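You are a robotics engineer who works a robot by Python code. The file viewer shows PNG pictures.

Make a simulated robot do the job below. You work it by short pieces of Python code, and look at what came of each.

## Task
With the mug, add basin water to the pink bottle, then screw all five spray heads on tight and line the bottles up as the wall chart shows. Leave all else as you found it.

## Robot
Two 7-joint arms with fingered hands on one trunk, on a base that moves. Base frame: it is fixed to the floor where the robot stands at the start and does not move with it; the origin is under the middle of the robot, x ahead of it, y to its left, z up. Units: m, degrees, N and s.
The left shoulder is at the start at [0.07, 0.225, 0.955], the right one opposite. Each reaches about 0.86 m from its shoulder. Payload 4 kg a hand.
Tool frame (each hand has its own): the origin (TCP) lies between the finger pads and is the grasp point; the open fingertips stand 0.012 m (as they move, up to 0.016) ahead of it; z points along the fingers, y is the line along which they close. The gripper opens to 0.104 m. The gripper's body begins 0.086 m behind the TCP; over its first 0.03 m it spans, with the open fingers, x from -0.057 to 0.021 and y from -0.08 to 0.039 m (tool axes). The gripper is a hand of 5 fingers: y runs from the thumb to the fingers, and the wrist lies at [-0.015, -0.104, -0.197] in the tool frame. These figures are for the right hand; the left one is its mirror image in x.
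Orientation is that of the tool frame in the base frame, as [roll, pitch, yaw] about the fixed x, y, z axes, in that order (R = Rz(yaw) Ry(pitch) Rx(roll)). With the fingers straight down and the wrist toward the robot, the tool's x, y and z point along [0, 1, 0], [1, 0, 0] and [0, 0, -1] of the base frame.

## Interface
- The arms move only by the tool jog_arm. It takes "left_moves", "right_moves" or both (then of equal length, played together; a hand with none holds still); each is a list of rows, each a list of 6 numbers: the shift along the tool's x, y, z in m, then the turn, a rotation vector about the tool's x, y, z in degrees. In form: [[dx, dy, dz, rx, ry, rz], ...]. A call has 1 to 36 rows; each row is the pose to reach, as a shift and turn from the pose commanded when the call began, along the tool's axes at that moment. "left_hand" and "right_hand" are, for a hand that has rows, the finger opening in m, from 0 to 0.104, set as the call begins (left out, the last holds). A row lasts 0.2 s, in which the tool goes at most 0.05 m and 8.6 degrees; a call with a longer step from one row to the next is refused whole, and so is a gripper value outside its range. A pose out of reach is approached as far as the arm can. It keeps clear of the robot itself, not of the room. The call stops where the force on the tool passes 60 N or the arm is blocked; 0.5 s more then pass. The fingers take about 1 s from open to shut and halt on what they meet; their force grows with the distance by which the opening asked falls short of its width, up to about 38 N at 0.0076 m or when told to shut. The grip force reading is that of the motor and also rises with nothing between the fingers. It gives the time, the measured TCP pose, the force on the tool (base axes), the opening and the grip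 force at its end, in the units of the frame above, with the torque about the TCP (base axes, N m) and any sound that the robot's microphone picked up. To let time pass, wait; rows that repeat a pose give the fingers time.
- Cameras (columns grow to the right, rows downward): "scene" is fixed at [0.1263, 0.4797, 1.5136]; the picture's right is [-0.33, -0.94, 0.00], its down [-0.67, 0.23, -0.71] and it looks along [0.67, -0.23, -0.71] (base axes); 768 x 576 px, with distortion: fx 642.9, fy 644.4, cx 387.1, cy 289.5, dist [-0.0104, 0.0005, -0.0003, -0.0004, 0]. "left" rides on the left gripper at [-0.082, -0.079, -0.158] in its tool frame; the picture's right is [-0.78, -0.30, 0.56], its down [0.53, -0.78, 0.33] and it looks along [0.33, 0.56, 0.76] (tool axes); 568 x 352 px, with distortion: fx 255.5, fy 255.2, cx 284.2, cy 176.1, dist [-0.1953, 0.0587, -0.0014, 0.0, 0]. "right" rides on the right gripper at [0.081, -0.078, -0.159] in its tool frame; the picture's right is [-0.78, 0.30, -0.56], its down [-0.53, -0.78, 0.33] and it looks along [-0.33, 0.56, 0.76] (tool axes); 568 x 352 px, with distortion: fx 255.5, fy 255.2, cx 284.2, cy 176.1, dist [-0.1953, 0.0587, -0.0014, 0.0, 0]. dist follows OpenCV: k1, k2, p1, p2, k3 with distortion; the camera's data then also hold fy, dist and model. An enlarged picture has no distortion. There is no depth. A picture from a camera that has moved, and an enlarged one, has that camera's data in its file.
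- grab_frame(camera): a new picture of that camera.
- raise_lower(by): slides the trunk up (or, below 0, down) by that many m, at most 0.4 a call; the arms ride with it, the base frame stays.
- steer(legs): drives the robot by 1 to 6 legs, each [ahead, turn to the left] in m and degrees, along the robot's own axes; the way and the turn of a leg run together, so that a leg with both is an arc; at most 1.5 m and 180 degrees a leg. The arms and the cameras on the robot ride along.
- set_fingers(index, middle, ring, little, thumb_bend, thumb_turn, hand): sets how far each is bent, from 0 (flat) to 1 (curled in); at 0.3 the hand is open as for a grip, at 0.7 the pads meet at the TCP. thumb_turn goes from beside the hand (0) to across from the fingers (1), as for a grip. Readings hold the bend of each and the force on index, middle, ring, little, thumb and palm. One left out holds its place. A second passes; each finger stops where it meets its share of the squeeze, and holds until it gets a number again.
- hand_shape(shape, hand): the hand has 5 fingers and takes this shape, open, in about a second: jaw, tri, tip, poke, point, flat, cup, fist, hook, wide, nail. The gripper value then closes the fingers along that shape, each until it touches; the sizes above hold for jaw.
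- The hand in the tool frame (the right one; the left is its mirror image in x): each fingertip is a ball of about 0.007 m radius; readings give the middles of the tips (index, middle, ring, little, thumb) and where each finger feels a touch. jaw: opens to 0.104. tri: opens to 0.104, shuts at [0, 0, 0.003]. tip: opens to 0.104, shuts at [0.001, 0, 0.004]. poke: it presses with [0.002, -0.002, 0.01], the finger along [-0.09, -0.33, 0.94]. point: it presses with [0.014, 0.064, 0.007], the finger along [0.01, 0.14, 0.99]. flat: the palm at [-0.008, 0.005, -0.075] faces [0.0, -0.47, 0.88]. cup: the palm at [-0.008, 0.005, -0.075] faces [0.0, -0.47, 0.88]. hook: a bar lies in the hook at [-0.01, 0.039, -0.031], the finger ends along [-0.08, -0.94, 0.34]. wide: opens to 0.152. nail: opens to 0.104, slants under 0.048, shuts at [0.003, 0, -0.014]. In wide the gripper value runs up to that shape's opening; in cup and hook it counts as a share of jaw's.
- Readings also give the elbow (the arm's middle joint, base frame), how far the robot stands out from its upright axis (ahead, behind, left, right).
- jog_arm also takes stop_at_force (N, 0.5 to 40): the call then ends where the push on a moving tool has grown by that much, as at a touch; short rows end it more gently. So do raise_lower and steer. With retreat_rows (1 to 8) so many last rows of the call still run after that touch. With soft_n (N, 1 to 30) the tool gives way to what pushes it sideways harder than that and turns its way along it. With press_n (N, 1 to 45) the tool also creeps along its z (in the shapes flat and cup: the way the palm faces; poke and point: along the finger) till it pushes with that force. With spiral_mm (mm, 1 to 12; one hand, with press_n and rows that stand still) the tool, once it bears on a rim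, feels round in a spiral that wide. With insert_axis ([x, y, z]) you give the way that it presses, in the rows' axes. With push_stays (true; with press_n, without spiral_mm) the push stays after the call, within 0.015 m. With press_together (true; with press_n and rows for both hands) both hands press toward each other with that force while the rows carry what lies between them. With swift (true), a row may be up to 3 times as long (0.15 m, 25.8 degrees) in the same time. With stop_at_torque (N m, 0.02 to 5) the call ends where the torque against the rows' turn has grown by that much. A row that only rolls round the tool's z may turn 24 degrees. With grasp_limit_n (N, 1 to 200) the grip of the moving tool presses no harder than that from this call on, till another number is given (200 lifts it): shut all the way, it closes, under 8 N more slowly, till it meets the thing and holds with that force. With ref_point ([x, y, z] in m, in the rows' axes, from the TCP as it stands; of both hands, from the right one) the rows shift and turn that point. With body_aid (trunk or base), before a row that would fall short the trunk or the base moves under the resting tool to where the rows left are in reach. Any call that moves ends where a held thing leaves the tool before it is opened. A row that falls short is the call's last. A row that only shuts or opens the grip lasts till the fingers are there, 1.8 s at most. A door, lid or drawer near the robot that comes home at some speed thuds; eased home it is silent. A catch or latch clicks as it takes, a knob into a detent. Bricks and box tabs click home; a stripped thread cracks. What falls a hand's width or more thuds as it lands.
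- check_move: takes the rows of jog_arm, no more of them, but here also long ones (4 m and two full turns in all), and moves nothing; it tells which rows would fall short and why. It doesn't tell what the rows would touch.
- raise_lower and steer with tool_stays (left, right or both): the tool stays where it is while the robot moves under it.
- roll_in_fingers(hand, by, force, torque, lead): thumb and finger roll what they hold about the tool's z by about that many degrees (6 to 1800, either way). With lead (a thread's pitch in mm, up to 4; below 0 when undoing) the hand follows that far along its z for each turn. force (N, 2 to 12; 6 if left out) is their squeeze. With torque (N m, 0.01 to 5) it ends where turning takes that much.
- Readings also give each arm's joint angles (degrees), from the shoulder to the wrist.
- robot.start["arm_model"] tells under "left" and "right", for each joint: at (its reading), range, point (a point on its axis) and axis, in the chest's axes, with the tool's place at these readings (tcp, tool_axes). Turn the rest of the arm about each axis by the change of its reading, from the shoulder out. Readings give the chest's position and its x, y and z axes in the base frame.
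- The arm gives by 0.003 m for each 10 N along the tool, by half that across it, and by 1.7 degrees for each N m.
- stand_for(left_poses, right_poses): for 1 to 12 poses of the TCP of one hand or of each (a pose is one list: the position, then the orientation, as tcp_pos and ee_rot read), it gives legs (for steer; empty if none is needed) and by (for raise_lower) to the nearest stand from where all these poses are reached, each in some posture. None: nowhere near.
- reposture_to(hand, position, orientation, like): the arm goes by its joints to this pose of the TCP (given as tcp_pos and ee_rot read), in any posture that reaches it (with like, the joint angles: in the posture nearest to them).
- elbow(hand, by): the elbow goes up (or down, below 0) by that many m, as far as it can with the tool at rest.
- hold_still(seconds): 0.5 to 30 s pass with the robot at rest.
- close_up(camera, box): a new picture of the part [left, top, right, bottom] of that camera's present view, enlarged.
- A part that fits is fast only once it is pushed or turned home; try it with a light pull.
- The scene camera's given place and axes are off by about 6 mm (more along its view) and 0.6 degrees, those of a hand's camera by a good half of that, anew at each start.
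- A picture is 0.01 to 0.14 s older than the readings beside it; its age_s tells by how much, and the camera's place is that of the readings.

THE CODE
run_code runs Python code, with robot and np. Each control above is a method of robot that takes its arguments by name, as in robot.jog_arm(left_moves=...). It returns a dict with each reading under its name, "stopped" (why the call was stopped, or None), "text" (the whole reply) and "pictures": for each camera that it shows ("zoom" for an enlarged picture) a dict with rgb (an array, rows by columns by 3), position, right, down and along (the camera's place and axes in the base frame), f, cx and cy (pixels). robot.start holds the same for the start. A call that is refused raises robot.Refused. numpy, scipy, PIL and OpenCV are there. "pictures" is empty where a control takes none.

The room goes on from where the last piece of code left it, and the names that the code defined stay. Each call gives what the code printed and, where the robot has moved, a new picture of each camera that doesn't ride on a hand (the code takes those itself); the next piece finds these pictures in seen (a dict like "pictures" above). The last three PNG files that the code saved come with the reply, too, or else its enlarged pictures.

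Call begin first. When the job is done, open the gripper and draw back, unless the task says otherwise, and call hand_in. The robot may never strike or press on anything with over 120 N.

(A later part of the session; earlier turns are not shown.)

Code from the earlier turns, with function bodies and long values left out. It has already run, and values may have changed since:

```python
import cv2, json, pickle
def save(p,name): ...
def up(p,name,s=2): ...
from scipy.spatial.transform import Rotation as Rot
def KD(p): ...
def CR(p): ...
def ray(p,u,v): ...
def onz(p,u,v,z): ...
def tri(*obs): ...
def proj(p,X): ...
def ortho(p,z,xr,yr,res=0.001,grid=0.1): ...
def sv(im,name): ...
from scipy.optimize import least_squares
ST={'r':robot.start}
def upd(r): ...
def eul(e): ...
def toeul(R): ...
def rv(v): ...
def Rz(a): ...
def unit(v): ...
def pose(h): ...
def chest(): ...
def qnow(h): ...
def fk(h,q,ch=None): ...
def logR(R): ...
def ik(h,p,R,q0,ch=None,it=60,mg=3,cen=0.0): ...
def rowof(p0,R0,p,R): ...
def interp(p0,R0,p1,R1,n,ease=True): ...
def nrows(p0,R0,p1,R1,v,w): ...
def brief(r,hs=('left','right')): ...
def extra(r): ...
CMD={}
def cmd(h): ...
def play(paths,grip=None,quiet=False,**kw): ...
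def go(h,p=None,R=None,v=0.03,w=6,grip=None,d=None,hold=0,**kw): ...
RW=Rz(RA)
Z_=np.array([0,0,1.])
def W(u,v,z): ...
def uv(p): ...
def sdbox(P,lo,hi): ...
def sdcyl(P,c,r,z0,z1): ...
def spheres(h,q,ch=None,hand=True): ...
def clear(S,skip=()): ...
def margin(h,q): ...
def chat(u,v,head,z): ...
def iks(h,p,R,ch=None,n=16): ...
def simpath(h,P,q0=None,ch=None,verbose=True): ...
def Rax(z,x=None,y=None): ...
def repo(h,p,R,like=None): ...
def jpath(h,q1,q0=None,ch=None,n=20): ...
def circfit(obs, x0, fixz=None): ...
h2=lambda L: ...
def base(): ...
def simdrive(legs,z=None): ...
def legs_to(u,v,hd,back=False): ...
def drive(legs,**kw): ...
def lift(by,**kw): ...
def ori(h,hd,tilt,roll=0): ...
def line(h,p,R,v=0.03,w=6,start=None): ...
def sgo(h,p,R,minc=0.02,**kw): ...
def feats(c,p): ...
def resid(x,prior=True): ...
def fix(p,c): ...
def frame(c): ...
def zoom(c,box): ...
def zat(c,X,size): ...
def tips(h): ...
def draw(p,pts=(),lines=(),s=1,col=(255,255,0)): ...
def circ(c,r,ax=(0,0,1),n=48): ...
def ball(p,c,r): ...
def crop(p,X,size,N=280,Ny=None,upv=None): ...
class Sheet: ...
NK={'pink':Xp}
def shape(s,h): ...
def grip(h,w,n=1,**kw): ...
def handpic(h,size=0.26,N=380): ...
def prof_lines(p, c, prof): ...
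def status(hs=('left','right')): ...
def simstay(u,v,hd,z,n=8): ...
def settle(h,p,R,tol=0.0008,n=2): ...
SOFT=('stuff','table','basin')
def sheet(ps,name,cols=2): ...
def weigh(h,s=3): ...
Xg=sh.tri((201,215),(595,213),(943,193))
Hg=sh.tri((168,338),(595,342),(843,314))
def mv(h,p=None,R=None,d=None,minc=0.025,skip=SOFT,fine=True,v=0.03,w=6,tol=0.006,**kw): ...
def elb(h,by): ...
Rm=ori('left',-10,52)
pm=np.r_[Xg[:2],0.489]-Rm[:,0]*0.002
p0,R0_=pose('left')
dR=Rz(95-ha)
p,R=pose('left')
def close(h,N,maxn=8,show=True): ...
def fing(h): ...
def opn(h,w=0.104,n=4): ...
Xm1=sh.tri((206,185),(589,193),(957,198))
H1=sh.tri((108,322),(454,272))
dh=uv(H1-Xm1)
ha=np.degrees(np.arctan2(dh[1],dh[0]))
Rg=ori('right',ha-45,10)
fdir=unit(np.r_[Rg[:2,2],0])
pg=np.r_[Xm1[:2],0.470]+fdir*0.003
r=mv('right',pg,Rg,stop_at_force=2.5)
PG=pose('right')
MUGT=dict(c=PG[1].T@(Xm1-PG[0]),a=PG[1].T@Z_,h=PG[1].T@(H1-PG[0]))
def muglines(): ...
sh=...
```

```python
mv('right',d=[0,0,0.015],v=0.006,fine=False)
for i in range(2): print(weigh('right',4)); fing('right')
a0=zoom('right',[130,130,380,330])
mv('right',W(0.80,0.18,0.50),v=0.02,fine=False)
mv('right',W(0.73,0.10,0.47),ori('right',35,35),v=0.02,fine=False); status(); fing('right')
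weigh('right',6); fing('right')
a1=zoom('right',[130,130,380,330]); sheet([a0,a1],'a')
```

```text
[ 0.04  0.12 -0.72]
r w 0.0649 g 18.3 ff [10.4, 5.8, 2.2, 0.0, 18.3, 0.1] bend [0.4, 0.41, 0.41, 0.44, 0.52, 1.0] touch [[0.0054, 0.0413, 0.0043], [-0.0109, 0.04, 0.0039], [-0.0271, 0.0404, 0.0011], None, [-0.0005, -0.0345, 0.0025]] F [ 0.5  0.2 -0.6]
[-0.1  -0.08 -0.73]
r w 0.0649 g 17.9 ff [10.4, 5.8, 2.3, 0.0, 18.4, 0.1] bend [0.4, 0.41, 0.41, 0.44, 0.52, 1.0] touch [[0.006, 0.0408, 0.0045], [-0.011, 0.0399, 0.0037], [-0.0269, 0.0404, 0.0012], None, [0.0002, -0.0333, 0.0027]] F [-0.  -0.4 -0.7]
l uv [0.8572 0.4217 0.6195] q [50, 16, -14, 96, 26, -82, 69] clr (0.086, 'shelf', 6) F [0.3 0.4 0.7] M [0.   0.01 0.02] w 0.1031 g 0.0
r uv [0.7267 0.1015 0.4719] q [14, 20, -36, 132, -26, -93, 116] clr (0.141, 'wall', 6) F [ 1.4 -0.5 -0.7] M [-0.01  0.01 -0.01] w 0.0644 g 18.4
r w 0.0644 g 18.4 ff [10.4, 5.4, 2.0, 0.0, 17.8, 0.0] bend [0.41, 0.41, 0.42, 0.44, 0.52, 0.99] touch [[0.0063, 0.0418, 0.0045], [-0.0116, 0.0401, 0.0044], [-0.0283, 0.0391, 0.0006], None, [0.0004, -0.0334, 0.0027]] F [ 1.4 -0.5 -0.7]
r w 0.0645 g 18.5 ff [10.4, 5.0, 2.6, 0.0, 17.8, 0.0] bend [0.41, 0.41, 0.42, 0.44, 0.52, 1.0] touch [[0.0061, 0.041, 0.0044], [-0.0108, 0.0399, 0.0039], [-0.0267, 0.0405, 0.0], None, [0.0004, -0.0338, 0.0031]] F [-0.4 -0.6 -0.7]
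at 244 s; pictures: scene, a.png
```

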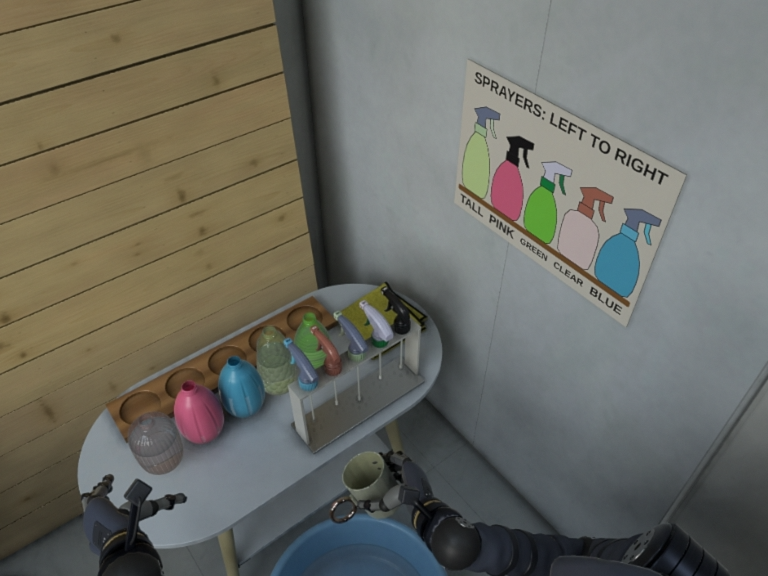

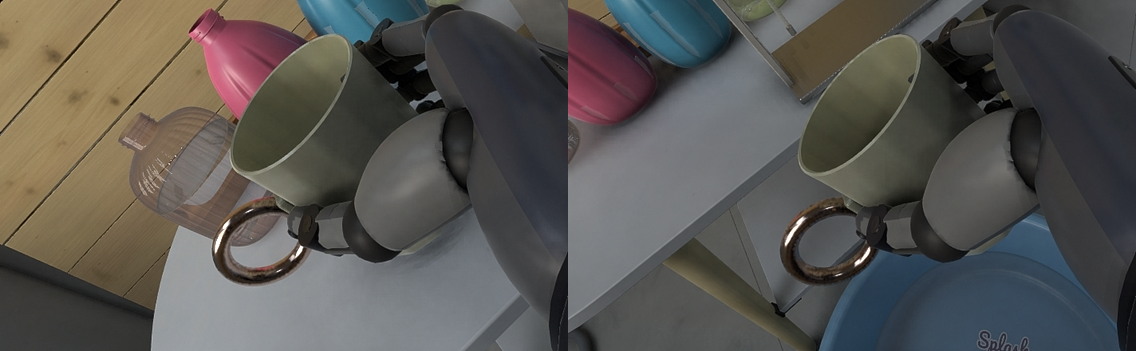

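```python
def hz(p,u,v,X):
    o,d=ray(p,u,v); t=((X[:2]-o[:2])@d[:2])/(d[:2]@d[:2]); P=o+t*d; return P[2],np.linalg.norm(P[:2]-X[:2])
print(hz(a0,203,21,NK['pink']),hz(a0,131,124,NK['clear']))
if simstay(0.1925,0.159,-13,0.70): drive([[0,-22]],tool_stays='both')
status()
shape('tri','left'); grip('left',0.05,3)
Rn=ori('left',-60,68); pn=np.r_[NK['pink'][:2],0.551]
mv('left',W(0.95,0.32,0.64),Rn,fine=False)
mv('left',pn-Rn[:,2]*0.05,Rn); status(('left',)); print(ST['r']['left_fingertips'])
zl=zat('left',NK['pink'],0.12); zs=zat('scene',NK['pink'],0.12); zr=zat('right',NK['pink'],0.12)
sh=Sheet([zl,zs,zr],NK['pink'],0.08,N=380,cols=3,name='a',lines=[circ(NK['pink'],0.0125)],gain=1.3)
```

```text
(np.float64(0.5512030027872793), np.float64(0.003899832761168769)) (np.float64(0.5411932873266075), np.float64(0.000936554249023504))
 stay left err 0.0000 (0.085, 'shelf', 6) [ 30.  37.  14. 114.  32. -89.  71.]
 stay right err 0.0000 (0.143, 'wall', 6) [ 25.   3. -51. 115. -23. -84. 112.]
drive None right_touch: [[0.0057, 0.0415, 0.004], [-0.0119, 0.0396, 0.0041], [-0.0267, 0.0392, 0.0003], -, [0.0002, -0.0338, 0.0035]] base [  0.1926   0.1592 -12.9685   0.6965]
l uv [0.857  0.4215 0.6198] q [31, 36, 14, 114, 32, -90, 71] clr (0.099, 'shelf', 6) F [ 0.4 -0.7  0.3] M [ 0.04  0.01 -0.01] w 0.1031 g 0.1
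r uv [0.726  0.1004 0.4702] q [25, 2, -51, 115, -24, -85, 111] clr (0.17, 'wall', 6) F [ 0.1 -0.7 -1.9] M [ 0.01  0.01 -0.02] w 0.0645 g 18.1
l uv [1.0384 0.2898 0.5972] q [76, 19, -24, 48, 18, -79, 53] clr (0.224, 'shelf', 2) F [-0.1  0.1 -0.3] M [-0.01  0.03  0.  ] w 0.0502 g 0.1
[[-0.008, 0.0317, 0.0047], [0.0085, 0.0327, 0.0037], [0.0251, -0.007, -0.0545], [0.0368, -0.0072, -0.0621], [0.0002, -0.0332, 0.0033]]
at 254 s; pictures: scene, a.png
```

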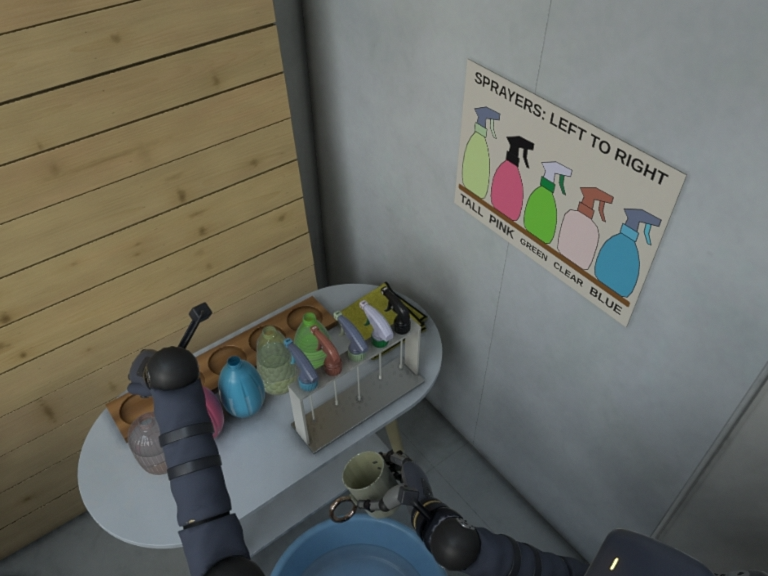

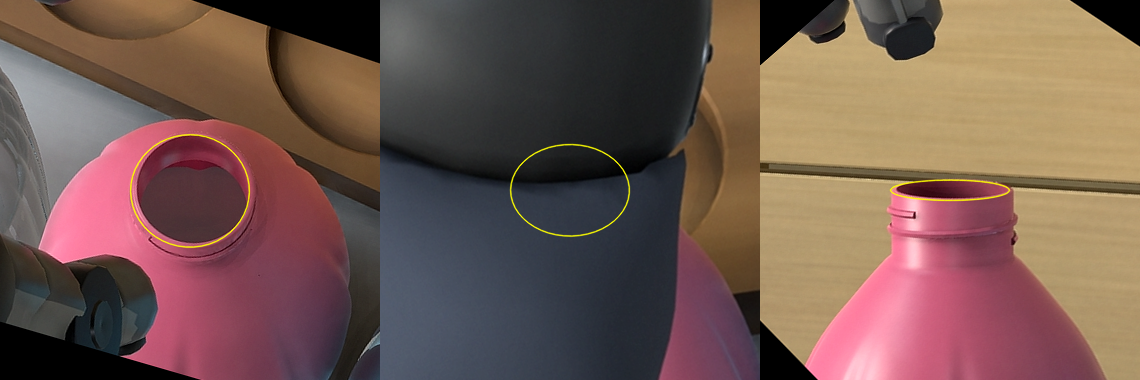

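```python
pn=np.r_[NK['pink'][:2],0.5495]-unit(np.r_[Rn[:2,2],0])*0.0012
grip('left',0.042,2)
r=mv('left',pn,Rn,stop_at_force=2.5); assert not r['stopped']; settle('left',pn,Rn)
close('left',14); CMD.pop('left'); PN=pose('left')
mv('left',d=[0,0,0.008],v=0.004,fine=False); wP0=weigh('left',10); print('weight',wP0); fing('left')
NT=PN[1].T@(NK['pink']-PN[0])
def pinklines(c,a=Z_): return [circ(c-a*(0.148-z),r,a) for z,r in [(0.002,0.03),(0.055,0.044),(0.148,0.0128)]]
p,R=pose('left'); c=p+R@NT
sh=Sheet([zat('left',c,0.15),zat('right',c-[0,0,0.07],0.3)],[c,c-[0,0,0.07]],0.19,N=480,cols=2,name='a',lines=pinklines(c),gain=1.3)
```

```text
l w 0.0187 g 13.6 ff [5.6, 8.5, 0.0, 0.1, 11.7, 0.0] bend [0.67, 0.63, 1.0, 1.0, 0.62, 1.0] touch [[-0.0062, 0.0083, 0.0017], [0.0117, 0.0151, 0.0113], None, None, [0.0012, -0.0137, 0.0024]] F [ 0.3 -0.2  1.2]
weight [-0.02 -0.04 -2.33]
l w 0.0172 g 13.7 ff [6.3, 6.0, 0.1, 0.0, 10.5, 0.0] bend [0.66, 0.64, 1.0, 1.0, 0.61, 1.0] touch [[-0.0052, 0.0077, 0.0031], [0.0065, 0.0113, 0.0057], None, None, [0.0011, -0.0132, 0.0022]] F [ 0.9 -0.4 -2.9]
at 273 s; pictures: scene, a.png
```

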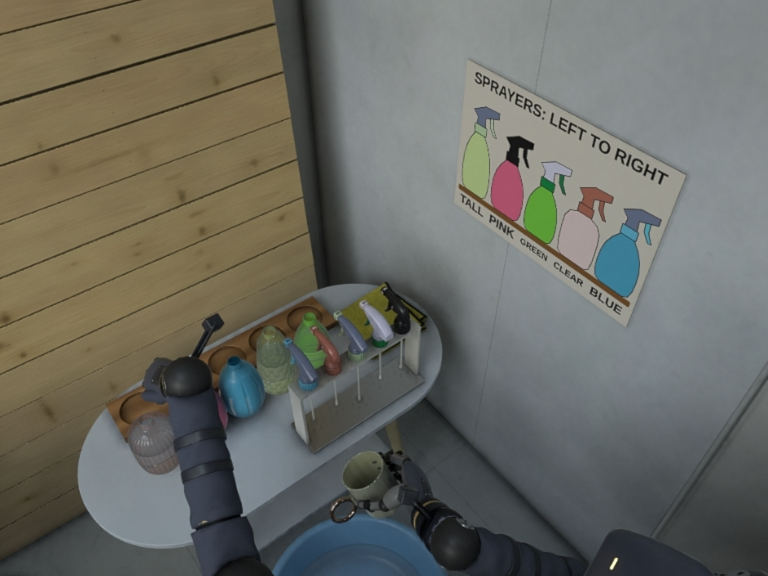

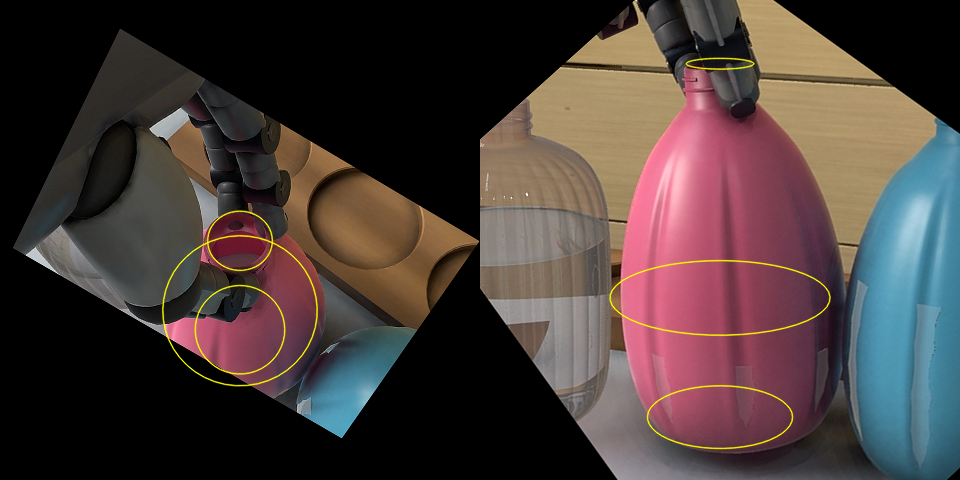

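```python
mv('left',d=W(-0.06,0,0.003),v=0.008,fine=False); mv('left',d=W(-0.068,-0.005,0),v=0.012,fine=False); fing('left')
def setdown(h,dz=0.02,F=2.0):
    r=mv(h,d=[0,0,-dz],v=0.002,stop_at_force=F)
    f=weigh(h,1.5); print('after set down',uv(pose(h)[0]),'F',uv(f))
    return f
f=setdown('left',F=2.5)
p,R=pose('left'); c=p+R@NT
sh=Sheet([zat('scene',c-[0,0,0.07],0.3),zat('right',c-[0,0,0.07],0.3)],c-[0,0,0.07],0.19,N=480,cols=2,name='a',lines=pinklines(c),gain=1.3)
```

```text
l w 0.0173 g 14.3 ff [5.9, 6.1, 0.0, 0.0, 9.9, 0.0] bend [0.67, 0.64, 1.0, 1.0, 0.61, 1.0] touch [[-0.0056, 0.0071, 0.0022], [0.0077, 0.0123, 0.0059], None, None, [0.0002, -0.0131, 0.0023]] F [-0.9 -0.  -3.1]
>> stopped in row 9 (left hand): the force on the tool changed by as much as was asked; the commanded pose now lies on the row's line, as far along as the tool got
stopped: stopped in row 9 (left hand): the force on the tool changed by as much
after set down [0.9212 0.2682 0.5529] F [-0.0088 -0.0918 -1.68  ]
at 281 s; pictures: scene, a.png
```

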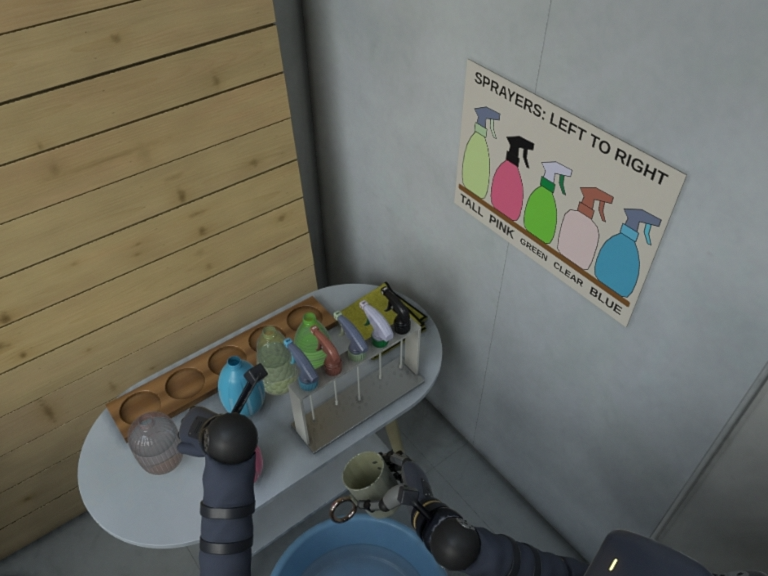

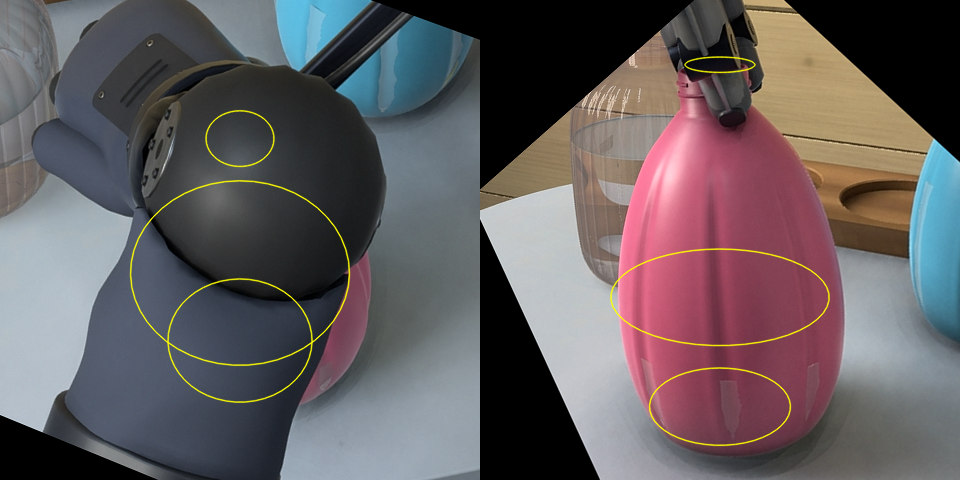

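```python
mv('left',d=[0,0,-0.0015],fine=False); print(weigh('left',1))
opn('left',0.03,3); opn('left',0.05,3)
p,R=pose('left'); mv('left',p-R[:,2]*0.05,fine=False)
Xw=W(0.925,0.263,0.5534)
Rb=ori('left',-50,8)
mv('left',W(0.84,0.36,0.56),ori('left',-50,25),fine=False); shape('jaw','left'); opn('left')
status()
sh=Sheet([zat('left',Xw,0.12),zat('scene',Xw,0.12),zat('right',Xw,0.12)],Xw,0.08,N=380,cols=3,name='a',lines=[circ(Xw,0.0128)],gain=1.3)
```

```text
[ 0.34 -0.11  0.56]
l uv [0.8379 0.3612 0.5586] q [13, 26, 15, 123, 26, -68, 78] clr (0.106, 'shelf', 6) F [0.5 1.  0.4] M [ 0.01  0.04 -0.06] w 0.0959 g 0.2
r uv [0.726  0.1005 0.4701] q [25, 2, -51, 115, -24, -85, 111] clr (0.172, 'wall', 6) F [ 0.5 -0.5 -0.6] M [-0.01 -0.01 -0.01] w 0.0648 g 17.5
at 292 s; pictures: scene, a.png
```

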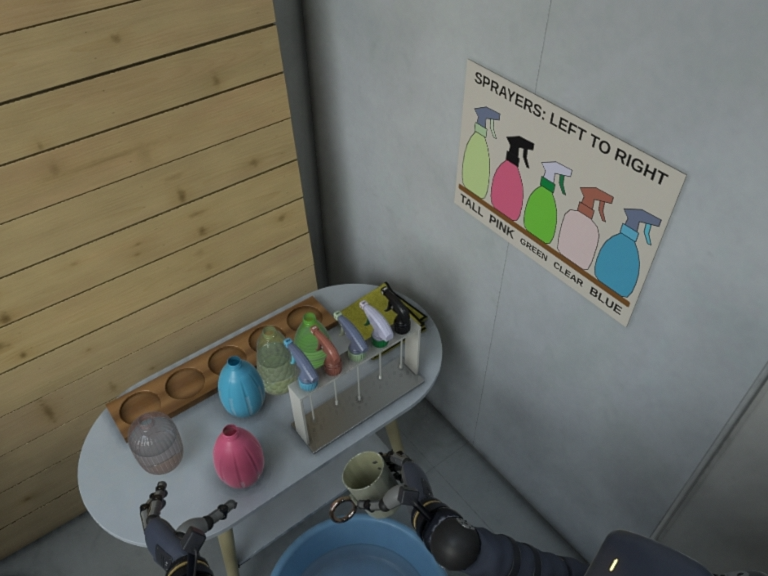

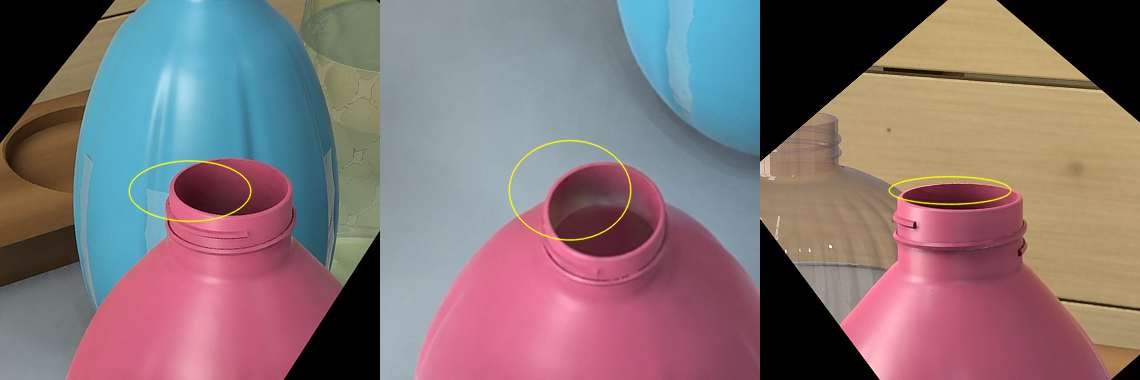

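```python
Xw=sh.tri((231,188),(606,212),(961,197))
Rb=ori('left',-50,12); fdir=unit(np.r_[Rb[:2,2],0]); pb=np.r_[Xw[:2],0.467]+fdir*0.003
mv('left',pb-Rb[:,2]*0.10+[0,0,0.01],Rb,fine=False); mv('left',pb-Rb[:,2]*0.075,Rb); status(('left',)); print(ST['r']['left_fingertips'])
r=mv('left',pb,Rb,stop_at_force=2.5); assert not r['stopped']
settle('left',pb,Rb); status(('left',)); close('left',20); CMD.pop('left'); PB=pose('left')
weigh('left',3); fing('left')
BT=dict(c=PB[1].T@(Xw-PB[0]),a=PB[1].T@Z_)
sh=Sheet([zat('left',Xw-[0,0,0.05],0.3),zat('scene',Xw-[0,0,0.07],0.3),zat('right',Xw-[0,0,0.07],0.3)],Xw-[0,0,0.07],0.19,N=380,cols=3,name='a',lines=pinklines(Xw),gain=1.3)
```

```text
tri uv [0.9176 0.257  0.5545] err mm [1.  0.6 0.5]
l uv [0.8727 0.3112 0.4829] q [7, 12, 11, 110, 22, -38, 74] clr (0.173, 'shelf', 6) F [-0.6 -0.2 -1. ] M [-0.01 -0.02  0.01] w 0.0959 g 0.1
[[-0.0065, 0.0593, 0.0033], [0.0105, 0.0585, 0.0043], [0.0275, 0.0593, 0.0016], [0.0425, 0.0564, -0.0183], [-0.0002, -0.0591, 0.001]]
l uv [0.9186 0.2546 0.4666] q [15, 12, 0, 98, 9, -32, 87] clr (0.185, 'shelf', 6) F [1.  0.6 0.1] M [-0.   -0.01  0.02] w 0.0959 g 0.1
l w 0.0777 g 19.9 ff [12.5, 5.8, 3.0, 0.1, 21.6, 0.0] bend [0.38, 0.37, 0.39, 0.44, 0.44, 0.99] touch [[-0.0055, 0.0444, 0.0016], [0.011, 0.0448, 0.0038], [0.0277, 0.0429, 0.0011], None, [-0.0002, -0.0409, -0.0012]] F [-0.5 -0.4 -0.2]
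l w 0.0776 g 19.8 ff [12.5, 5.9, 2.9, 0.0, 21.5, 0.0] bend [0.38, 0.37, 0.39, 0.44, 0.44, 0.99] touch [[-0.0056, 0.0433, 0.002], [0.0114, 0.0449, 0.004], [0.027, 0.0429, 0.0007], None, [0.0003, -0.041, -0.0007]] F [ 0.2 -0.4  0.4]
at 310 s; pictures: scene, a.png
```

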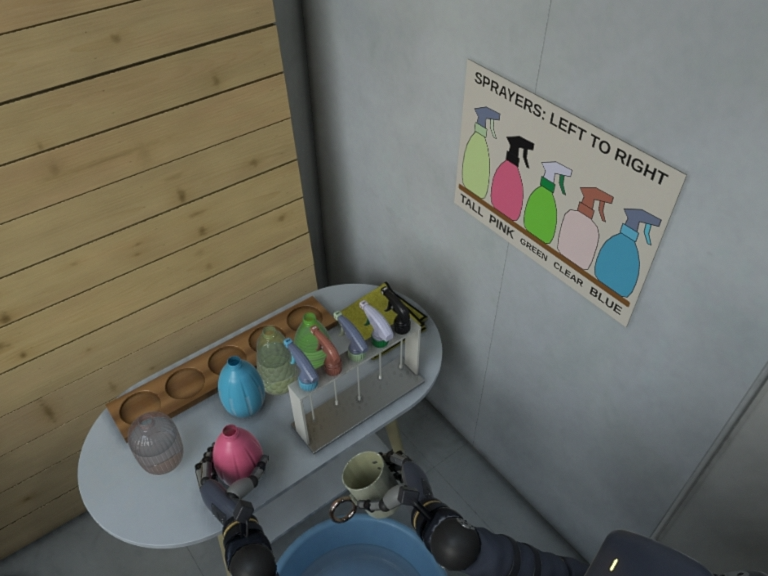

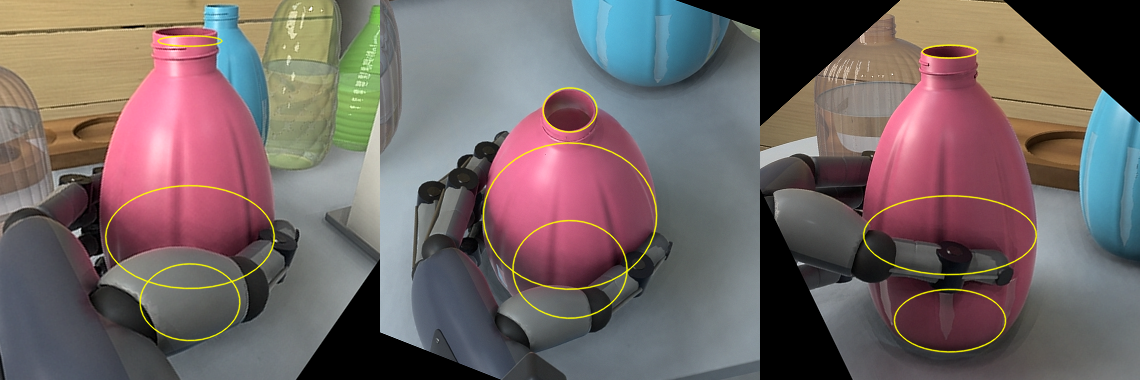

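```python
a=frame('left'); LN=[circ(Xw,0.0128),circ(NK['blue'],0.0128),circ(NK['tall'],0.0128),circ(NK['green'],0.0128),circ(NK['clear'],0.0128)]
z1=zat('left',Xw,0.1); z2=zat('left',NK['tall'],0.15); z3=zat('right',pose('left')[0],0.2); T=tips('left')
sheet([draw(a,T,LN),draw(z1,[],LN),draw(z2,[],LN),draw(z3,T,[ball(z3,t,0.007) for t in T])],'a')
print(uv(a['position']),a['age_s'],uv(z1['position']))
```

```text
[0.77   0.3133 0.5785] 0.043 [0.77   0.3133 0.5785]
at 310 s; pictures: a.png
```

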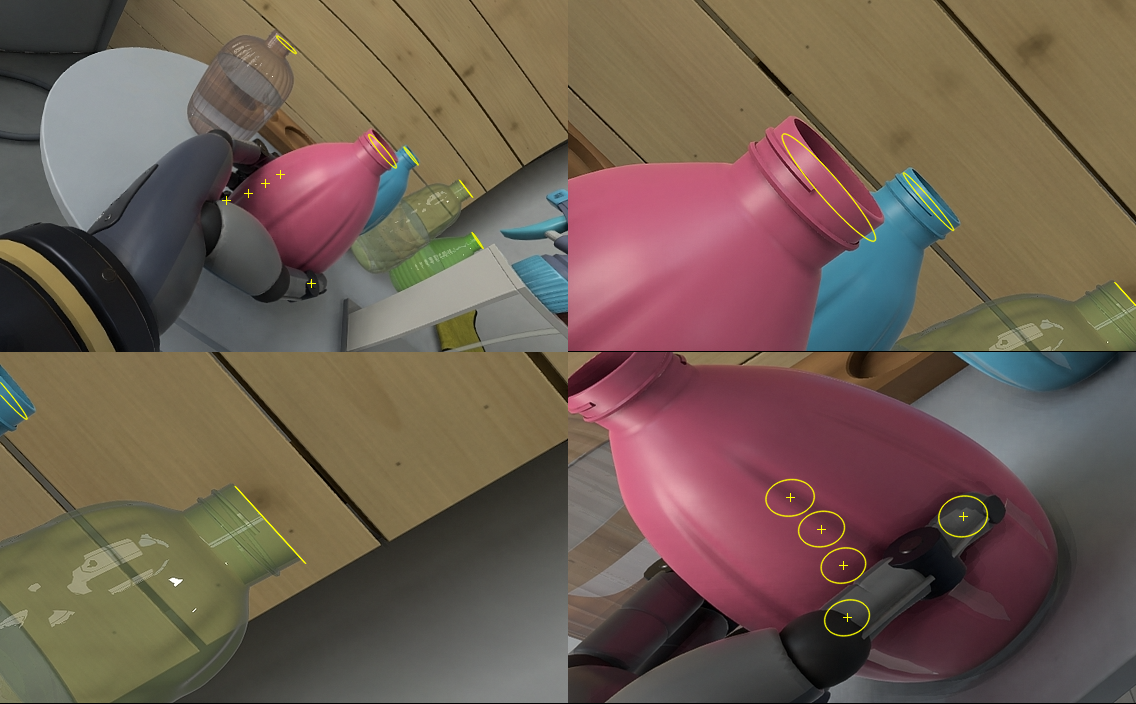

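```python
mv('left',d=[0,0,0.015],v=0.006,fine=False); wP0=weigh('left',12); print('weight',wP0); fing('left')
mv('left',W(0.84,0.37,0.50),v=0.015,fine=False); fing('left')
if simstay(0.1925,0.159,2,0.70): drive([[0,15]],tool_stays='both')
if simstay(0.1925,0.159,2,0.62): lift(0.62-base()[3],tool_stays='both')
status(); 
p,R=pose('right'); c=p+R@MUGT['c']
zm=[zat('right',c,0.14),zat('left',c,0.14),zat('scene',c,0.14)]
sh=Sheet(zm,c,0.11,N=380,cols=3,name='a',lines=muglines()[:1],gain=1.4)
```

```text
weight [-0.02 -0.04 -2.35]
l w 0.0759 g 19.6 ff [12.2, 5.7, 2.7, 0.0, 20.4, 0.0] bend [0.38, 0.37, 0.39, 0.44, 0.46, 0.99] touch [[-0.0062, 0.0438, 0.0021], [0.0113, 0.0451, 0.0042], [0.0271, 0.0431, 0.0006], None, [0.0003, -0.0416, -0.0001]] F [ 0.  -0.6 -3.4]
l w 0.0755 g 20.2 ff [12.1, 5.8, 2.6, 0.1, 20.3, 0.0] bend [0.38, 0.37, 0.39, 0.44, 0.46, 0.99] touch [[-0.0056, 0.044, 0.0025], [0.0108, 0.0438, 0.0042], [0.027, 0.0433, 0.0011], None, [0.0001, -0.0405, 0.0001]] F [ 1.  -0.3 -2.5]
 stay left err 0.0000 (0.077, 'shelf', 6) [ 15.  21.  -9. 105.  25. -35.  83.]
 stay right err 0.0000 (0.151, 'wall', 6) [ 18.  14. -42. 126. -26. -90. 114.]
drive None left_touch: [[-0.0046, 0.045, 0.0023], [0.0122, 0.0453, 0.0039], [0.0271, 0.043, 0.0003], -, [0.0012, -0.0398, -0.0003]] | right_touch: [[0.0062, 0.0411, 0.0044], [-0.0108, 0.0404, 0.0043], [-0.0265, 0.0383, 0.0011], -, [0.0001, -0.0339, 0.0032]] base [0.1924 0.1603 2.0423 0.6933]
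 stay left err 0.0002 (0.087, 'shelf', 6) [ 22.  21.  -7. 111.  25. -48.  86.]
 stay right err 0.0000 (0.154, 'wall', 6) [  28.    9.  -39.  131.  -22. -103.  105.]
lift None left_touch: [[-0.005, 0.0449, 0.0021], [0.0121, 0.0456, 0.0046], [0.0263, 0.043, 0.0009], -, [0.0011, -0.0398, -0.0003]] | right_touch: [[0.0059, 0.041, 0.0041], [-0.0111, 0.0403, 0.0035], [-0.0258, 0.0393, 0.0008], -, [0.0016, -0.036, 0.0024]] base [0.1922 0.1587 2.0169 0.623 ]
l uv [0.8405 0.3661 0.4975] q [22, 21, -7, 111, 24, -48, 86] clr (0.089, 'shelf', 6) F [-1.  -0.1 -1.8] M [-0.01 -0.04 -0.01] w 0.0764 g 20.2
r uv [0.7258 0.1    0.4703] q [28, 9, -38, 131, -22, -103, 105] clr (0.18, 'wall', 6) F [-0.1 -0.7 -0.6] M [-0.03  0.01  0.  ] w 0.0647 g 17.6
at 332 s; pictures: scene, a.png
```

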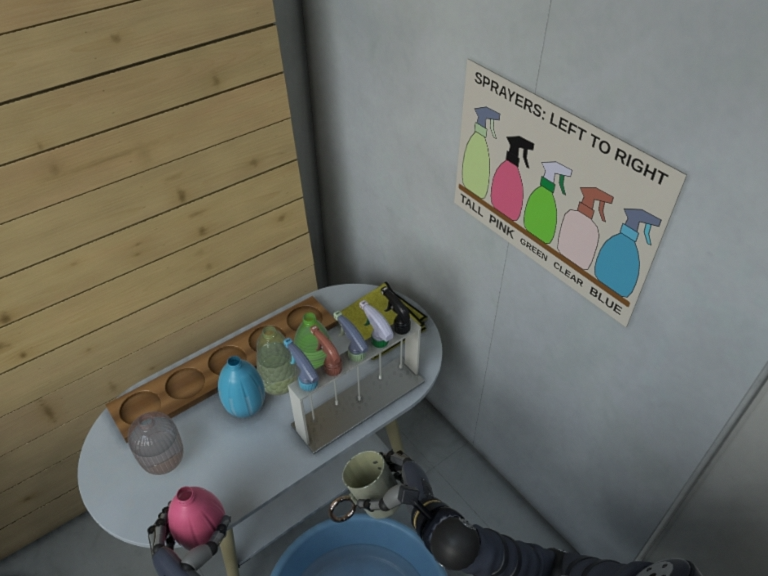

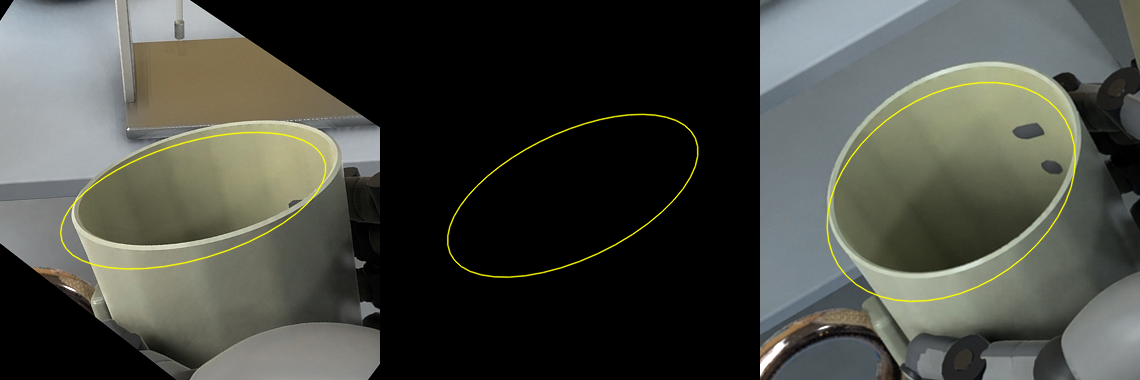

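```python
from scipy.ndimage import map_coordinates,gaussian_filter
from scipy.optimize import minimize
def fitcirc3(obs,c0,a0,r):
    b1=unit(np.cross(a0,[0.3,0.5,0.8])); b2=np.cross(a0,b1)
    def un(x): return c0+x[:3],unit(a0+x[3]*b1+x[4]*b2)
    def f(x):
        c,a=un(x); C=circ(c,r,a,400); out=[]
        for p,u,v in obs:
            q=proj(p,C); i=np.argmin(np.hypot(q[:,0]-u,q[:,1]-v)); t=unit(q[(i+1)%399]-q[i-1 if i else 398]); out.append((u-q[i,0])*t[1]-(v-q[i,1])*t[0])
        return np.array(out)
    s=least_squares(f,np.zeros(5),x_scale=[.001]*3+[.02]*2,diff_step=None); print('fit rms px',np.sqrt((s.fun**2).mean())); return un(s.x)
def ridgefit(ps,c0,a0,r,dr=0.0016):
    G=[gaussian_filter(cv2.cvtColor(p['rgb'],cv2.COLOR_RGB2GRAY).astype(float),1.0) for p in ps]
    b1=unit(np.cross(a0,[0.3,0.5,0.8])); b2=np.cross(a0,b1)
    def un(x): return c0+x[:3]*1e-3,unit(a0+(x[3]*b1+x[4]*b2)*0.025)
    def f(x):
        c,a=un(x); t=0
        for p,g in zip(ps,G):
            v=[map_coordinates(g,proj(p,circ(c,rr,a,120))[:,::-1].T,order=1) for rr in (r-dr,r,r+dr)]
            t+=np.clip(2*v[1]-v[0]-v[2],-40,60).mean()
        return -t
    s=minimize(f,np.zeros(5),method='Powell',options=dict(xtol=0.02,ftol=1e-4),bounds=[(-2,2)]*5); print('ridge',f(np.zeros(5)),s.fun,s.x); return un(s.x)
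P=[(72,212),(100,172),(170,137),(270,121),(320,130),(342,163),(315,200),(240,235),(140,250),(90,240),(828,190),(850,135),(910,85),(1000,62),(1055,80),(1081,135),(1060,200),(1000,255),(920,278),(860,260)]
c1,a1=fitcirc3([sh.ob(*x) for x in P],c,R@MUGT['a'],0.039)
c1,a1=ridgefit([sh.c[0],sh.c[2]],c1,a1,0.0383)
print(R.T@(c1-p),R.T@a1); MUGT['c']=R.T@(c1-p); MUGT['a']=R.T@a1
sh.show('a',lines=[circ(c1,0.039,a1)])
def mugM(beta=25):
    a=MUGT['a']; f=unit(np.array([0,0,1.])-a*a[2]); y=np.cross(f,a); d=np.cos(np.radians(beta))*f+np.sin(np.radians(beta))*y
    return np.array([d,np.cross(a,d),a]).T
def mugR(psi,th): return RW@Rz(psi)@rv([0,th,0])@mugM().T
def lipT(r=0.039): return MUGT['c']+mugM()[:,0]*r
def heelT(): return MUGT['c']-MUGT['a']*0.0995+mugM()[:,0]*0.037
def at(Xw_,Xt,R): return np.array(Xw_)-R@Xt,R
def chain(h,keys,v=0.02,w=6,start=None):
    P=[]; s=cmd(h) if start is None else start
    for k in keys: P+=line(h,k[0],k[1],v,w,start=s); s=k
    return P
for psi in (30,50,70):
    hd=RW@Rz(psi)[:,0]; H=W(0.665,0.165,0.012)-hd*0.05
    keys=[at(H+[0,0,0.22],heelT(),mugR(psi,55)),at(H+[0,0,0.08],heelT(),mugR(psi,80)),at(H,heelT(),mugR(psi,85)),at(H,heelT(),mugR(psi,50)),at(H+[0,0,0.15],heelT(),mugR(psi,30))]
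    P=chain('right',keys); q=qnow('right'); out=[]
    for k in keys:
        for pp,RR in line('right',*k,start=None if not out else out[-1]): q,e=ik('right',pp,RR,q)
        out.append(k); S=spheres('right',q); print(psi,'%.4f'%e,q.round(),clear(S,SOFT+('floor',)),'wrist',uv(fk('right',q)[2][5]).round(3))
```

```text
fit rms px 1.7095855889942748
ridge -67.82272814207994 -114.31294565736661 [-0.1312  0.6073 -0.1308 -0.2417 -0.7205]
[ 0.0353  0.0059 -0.008 ] [ 0.9805  0.0166 -0.196 ]
30 0.0000 [  17.    6.  -39.  121.   -2. -108.   98.] (0.197, 'wall', 6) wrist [0.545 0.114 0.495]
30 0.0000 [  24.   -2.  -40.   80.    2. -101.   95.] (0.232, 'wall', 3) wrist [0.647 0.174 0.364]
30 0.0000 [ 27.  -7. -41.  57.   2. -88.  95.] (0.238, 'wall', 1) wrist [0.667 0.185 0.279]
30 0.0000 [  3.  11. -43.  93. -12. -62. 109.] (0.179, 'wall', 6) wrist [0.525 0.103 0.267]
30 0.0002 [ -7.  20. -41. 123. -20. -61. 113.] (0.156, 'door', 6) wrist [0.455 0.063 0.366]
50 0.0000 [  21.   13.  -37.  120.   15. -100.   84.] (0.152, 'wall', 6) wrist [0.569 0.076 0.495]
50 0.0000 [ 28.   3. -47.  81.  10. -97.  81.] (0.216, 'wall', 4) wrist [0.645 0.167 0.364]
50 0.0000 [ 30.  -3. -50.  59.   8. -84.  81.] (0.232, 'wall', 2) wrist [0.66  0.185 0.279]
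50 0.0000 [  8.  18. -44.  92.   7. -54.  87.] (0.134, 'wall', 6) wrist [0.555 0.059 0.267]
50 0.0000 [ -1.  31. -36. 121.  11. -48.  91.] (0.096, 'wall', 6) wrist [ 0.503 -0.003  0.366]
70 0.0000 [ 26.  20. -37. 115.  32. -93.  68.] (0.118, 'wall', 6) wrist [0.605 0.049 0.494]
70 0.0000 [ 31.   7. -54.  82.  18. -91.  67.] (0.195, 'wall', 6) wrist [0.646 0.16  0.364]
70 0.0000 [ 32.   1. -57.  61.  14. -80.  66.] (0.224, 'wall', 3) wrist [0.654 0.182 0.279]
70 0.0000 [ 15.  23. -47.  87.  30. -49.  59.] (0.104, 'wall', 6) wrist [0.598 0.028 0.267]
70 0.0000 [ 10.  38. -37. 111.  48. -42.  59.] (0.037, 'wall', 6) wrist [ 0.57  -0.048  0.366]
at 332 s; pictures: a.png
```

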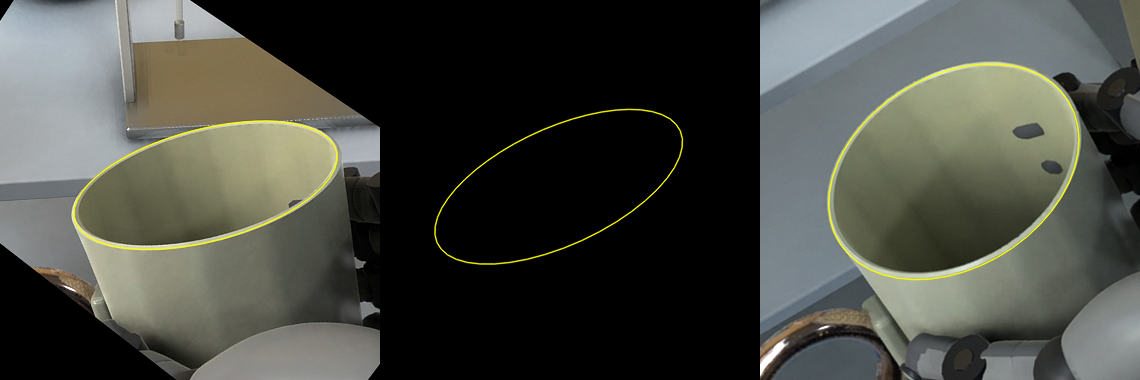

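```python
PSI=45; hd=RW@Rz(PSI)[:,0]; HS=W(0.665,0.165,0.014)-hd*0.05
mv('right',*at(HS+[0,0,0.24],heelT(),mugR(PSI,50)),fine=False,v=0.02)
mv('right',*at(HS+[0,0,0.07],heelT(),mugR(PSI,84)),v=0.02); wM0=weigh('right',8); print('empty',wM0); fing('right')
a=frame('right')
r=mv('right',*at(HS,heelT(),mugR(PSI,84)),v=0.005,stop_at_force=3.5); status(('right',)); print(weigh('right',3)); fing('right')
p,R=pose('right'); print('heel',uv(p+R@heelT()),'lip',uv(p+R@lipT()))
b=frame('right'); sheet([a,b],'a')
```

```text
empty [-0.01  0.02 -0.81]
r w 0.0654 g 18.1 ff [11.1, 4.9, 2.1, 0.0, 17.8, 0.0] bend [0.41, 0.41, 0.42, 0.44, 0.51, 0.99] touch [[0.0067, 0.041, 0.004], [-0.011, 0.0399, 0.0044], [-0.0276, 0.0389, 0.0003], None, [0.0, -0.0339, 0.0031]] F [ 0.   0.  -0.9]
r uv [0.6675 0.1747 0.0602] q [34, 2, -59, 62, 18, -85, 91] clr (0.102, 'floor', 16) F [-0.5  0.7  0.4] M [ 0.01  0.02 -0.03] w 0.0661 g 18.0
[ 0.    0.   -0.25]
r w 0.0661 g 18.5 ff [10.8, 5.7, 2.2, 0.0, 18.4, 0.0] bend [0.4, 0.41, 0.42, 0.46, 0.5, 0.99] touch [[0.0061, 0.0415, 0.0033], [-0.0112, 0.0395, 0.0038], [-0.0272, 0.0389, 0.0005], None, [0.0006, -0.0343, 0.0033]] F [-0.6 -0.2  0.2]
heel [0.6296 0.1295 0.0157] lip [0.6994 0.1999 0.0238]
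at 354 s; pictures: scene, a.png
```

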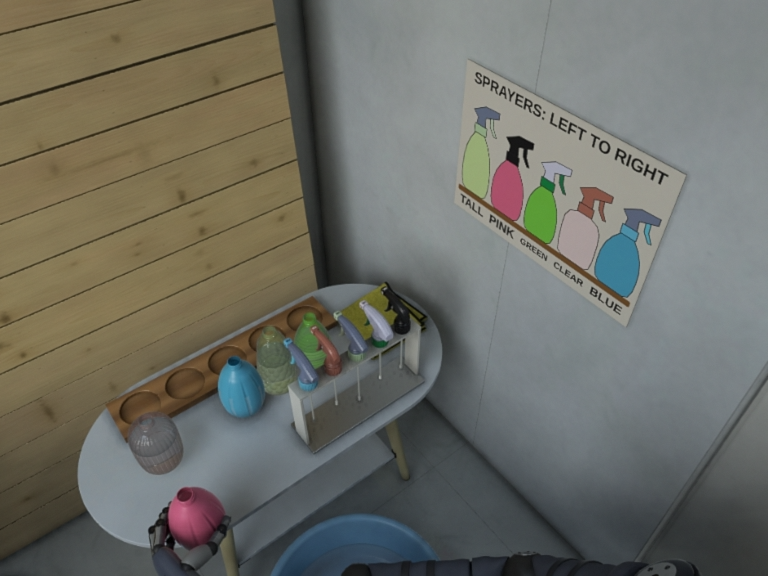

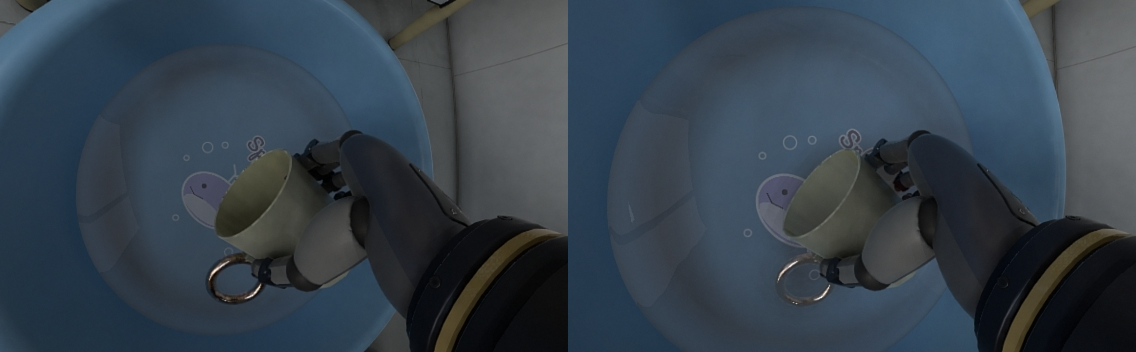

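```python
HS=HS-[0,0,0.003]
def scoop_out():
    P=[at(HS,heelT(),mugR(PSI,th)) for th in np.linspace(84,44,9)[1:]]+[at(HS+[0,0,dz],heelT(),mugR(PSI,th)) for dz,th in zip([0.005,0.015,0.03,0.05,0.07,0.09,0.105,0.115,0.12],np.linspace(42,30,9))]
    r=play({'right':P},quiet=True); print(r['stopped'],extra(r)[:200])
r=mv('right',*at(HS,heelT(),mugR(PSI,84)),v=0.002,stop_at_force=2.5); print(weigh('right',3)); p,R=pose('right'); print('heel',uv(p+R@heelT()))
scoop_out(); weigh('right',2); w1=weigh('right',10); print('full',w1,'ml',(wM0[2]-w1[2])/9.81*1000); fing('right'); status()
p,R=pose('right'); sheet([frame('right'),draw(zat('right',p+R@MUGT['c'],0.16),[],muglines()[:1])],'a')
```

```text
[ 0.06  0.13 -0.27]
heel [0.6309 0.1286 0.0106]
None left_touch: [[-0.0053, 0.0431, 0.0024], [0.0108, 0.0453, 0.0039], [0.0272, 0.0433, 0.001], -, [0.0, -0.0411, -0.0002]] | right_touch: [[0.0059, 0.0408, 0.0042], [-0.0116, 0.04, 0.0034], [-0.0269, 0.04
full [-0.06  0.06 -1.94] ml 115.18858307849132
r w 0.0661 g 17.6 ff [10.8, 5.5, 2.2, 0.0, 18.4, 0.1] bend [0.4, 0.41, 0.41, 0.46, 0.5, 1.0] touch [[0.0058, 0.0405, 0.0041], [-0.0116, 0.0403, 0.0037], [-0.0277, 0.0396, -0.0007], None, [-0.0002, -0.0349, 0.0035]] F [ 0.3  0.2 -2.5]
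l uv [0.8393 0.3668 0.4988] q [23, 21, -7, 111, 24, -48, 86] clr (0.088, 'shelf', 6) F [ 0.   0.7 -1.8] M [-0.02 -0.02 -0.02] w 0.0759 g 20.4
r uv [0.6258 0.1298 0.2064] q [4, 36, -49, 118, -3, -46, 113] clr (0.064, 'wall', 6) F [ 0.3  0.2 -2.5] M [ 0.01 -0.04  0.04] w 0.0661 g 17.6
at 375 s; pictures: scene, a.png
```

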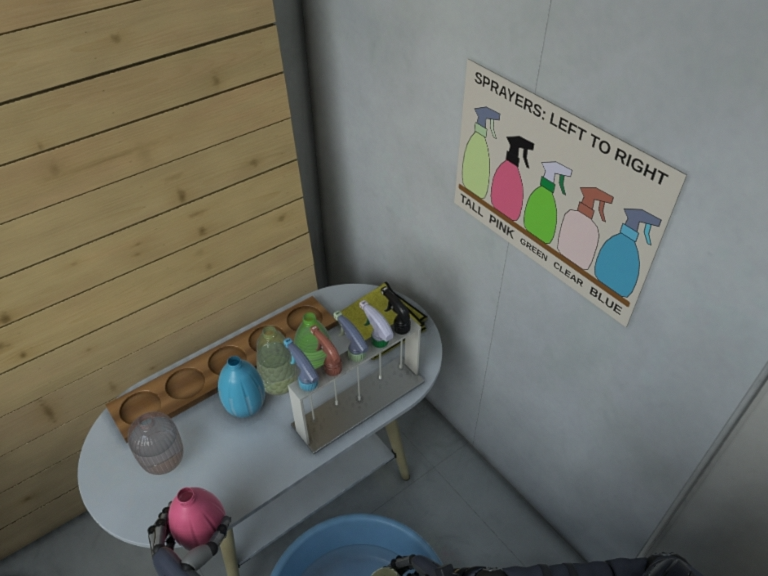

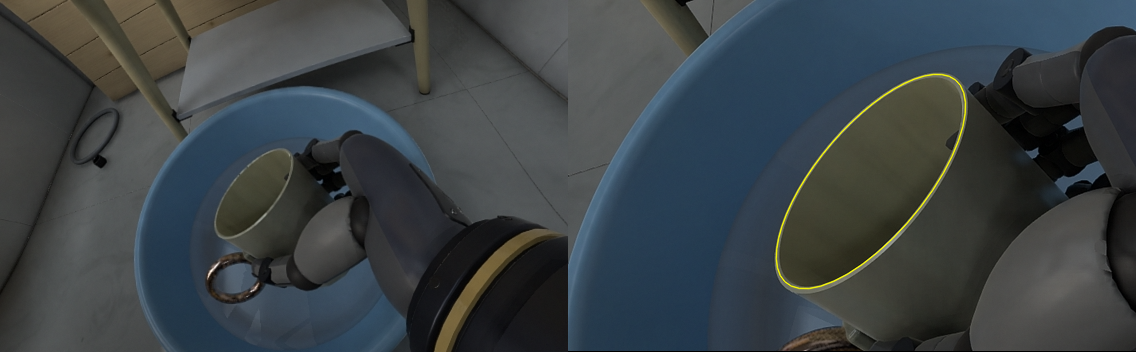

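```python
XN=W(0.715,0.205,0.36)
def botR(hd):
    R=ori('left',hd,12); a=R@BT['a']; return Rot.from_rotvec(np.cross(a,Z_)).as_matrix()@R
PP=40
mv('right',*at(W(0.68,0.11,0.28),lipT(),mugR(PP,40)),v=0.012,w=3,fine=False)
mv('left',W(0.77,0.34,0.47),botR(-60),v=0.015,w=4,fine=False)
mv('right',*at(XN+W(-0.04,-0.075,0.04),lipT(),mugR(PP,45)),v=0.012,w=3,fine=False); status()
pl,Rl=at(XN,BT['c'],botR(-72))
mv('left',pl+W(0,0.07,0.03),Rl,v=0.015,w=4,fine=False); mv('left',pl,Rl,v=0.012); status()
def neck(): p,R=pose('left'); return p+R@BT['c'],R@BT['a']
c,a=neck(); sheet([draw(frame(h),[],pinklines(c,a)+muglines()[:1]) for h in ('left','right')],'a')
```

```text
Traceback (most recent call last):
  File "code49", line 6, in <module>
    mv('right',*at(W(0.68,0.11,0.28),lipT(),mugR(PP,40)),v=0.012,w=3,fine=False)
    ~~^^^^^^^^^^^^^^^^^^^^^^^^^^^^^^^^^^^^^^^^^^^^^^^^^^^^^^^^^^^^^^^^^^^^^^^^^^
  File "code33", line 9, in mv
    if me>0.003 or wc[0]<minc: raise RuntimeError('not moved %s err %.4f %s q %s'%(h,me,wc,q.round()))
                               ^^^^^^^^^^^^^^^^^^^^^^^^^^^^^^^^^^^^^^^^^^^^^^^^^^^^^^^^^^^^^^^^^^^^^^^
RuntimeError: not moved right err 0.0000 (0.018, 'wall', 6) q [ 13.  42. -44. 131.  13. -70. 111.]
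at 375 s; pictures: none, as the robot has not moved
```

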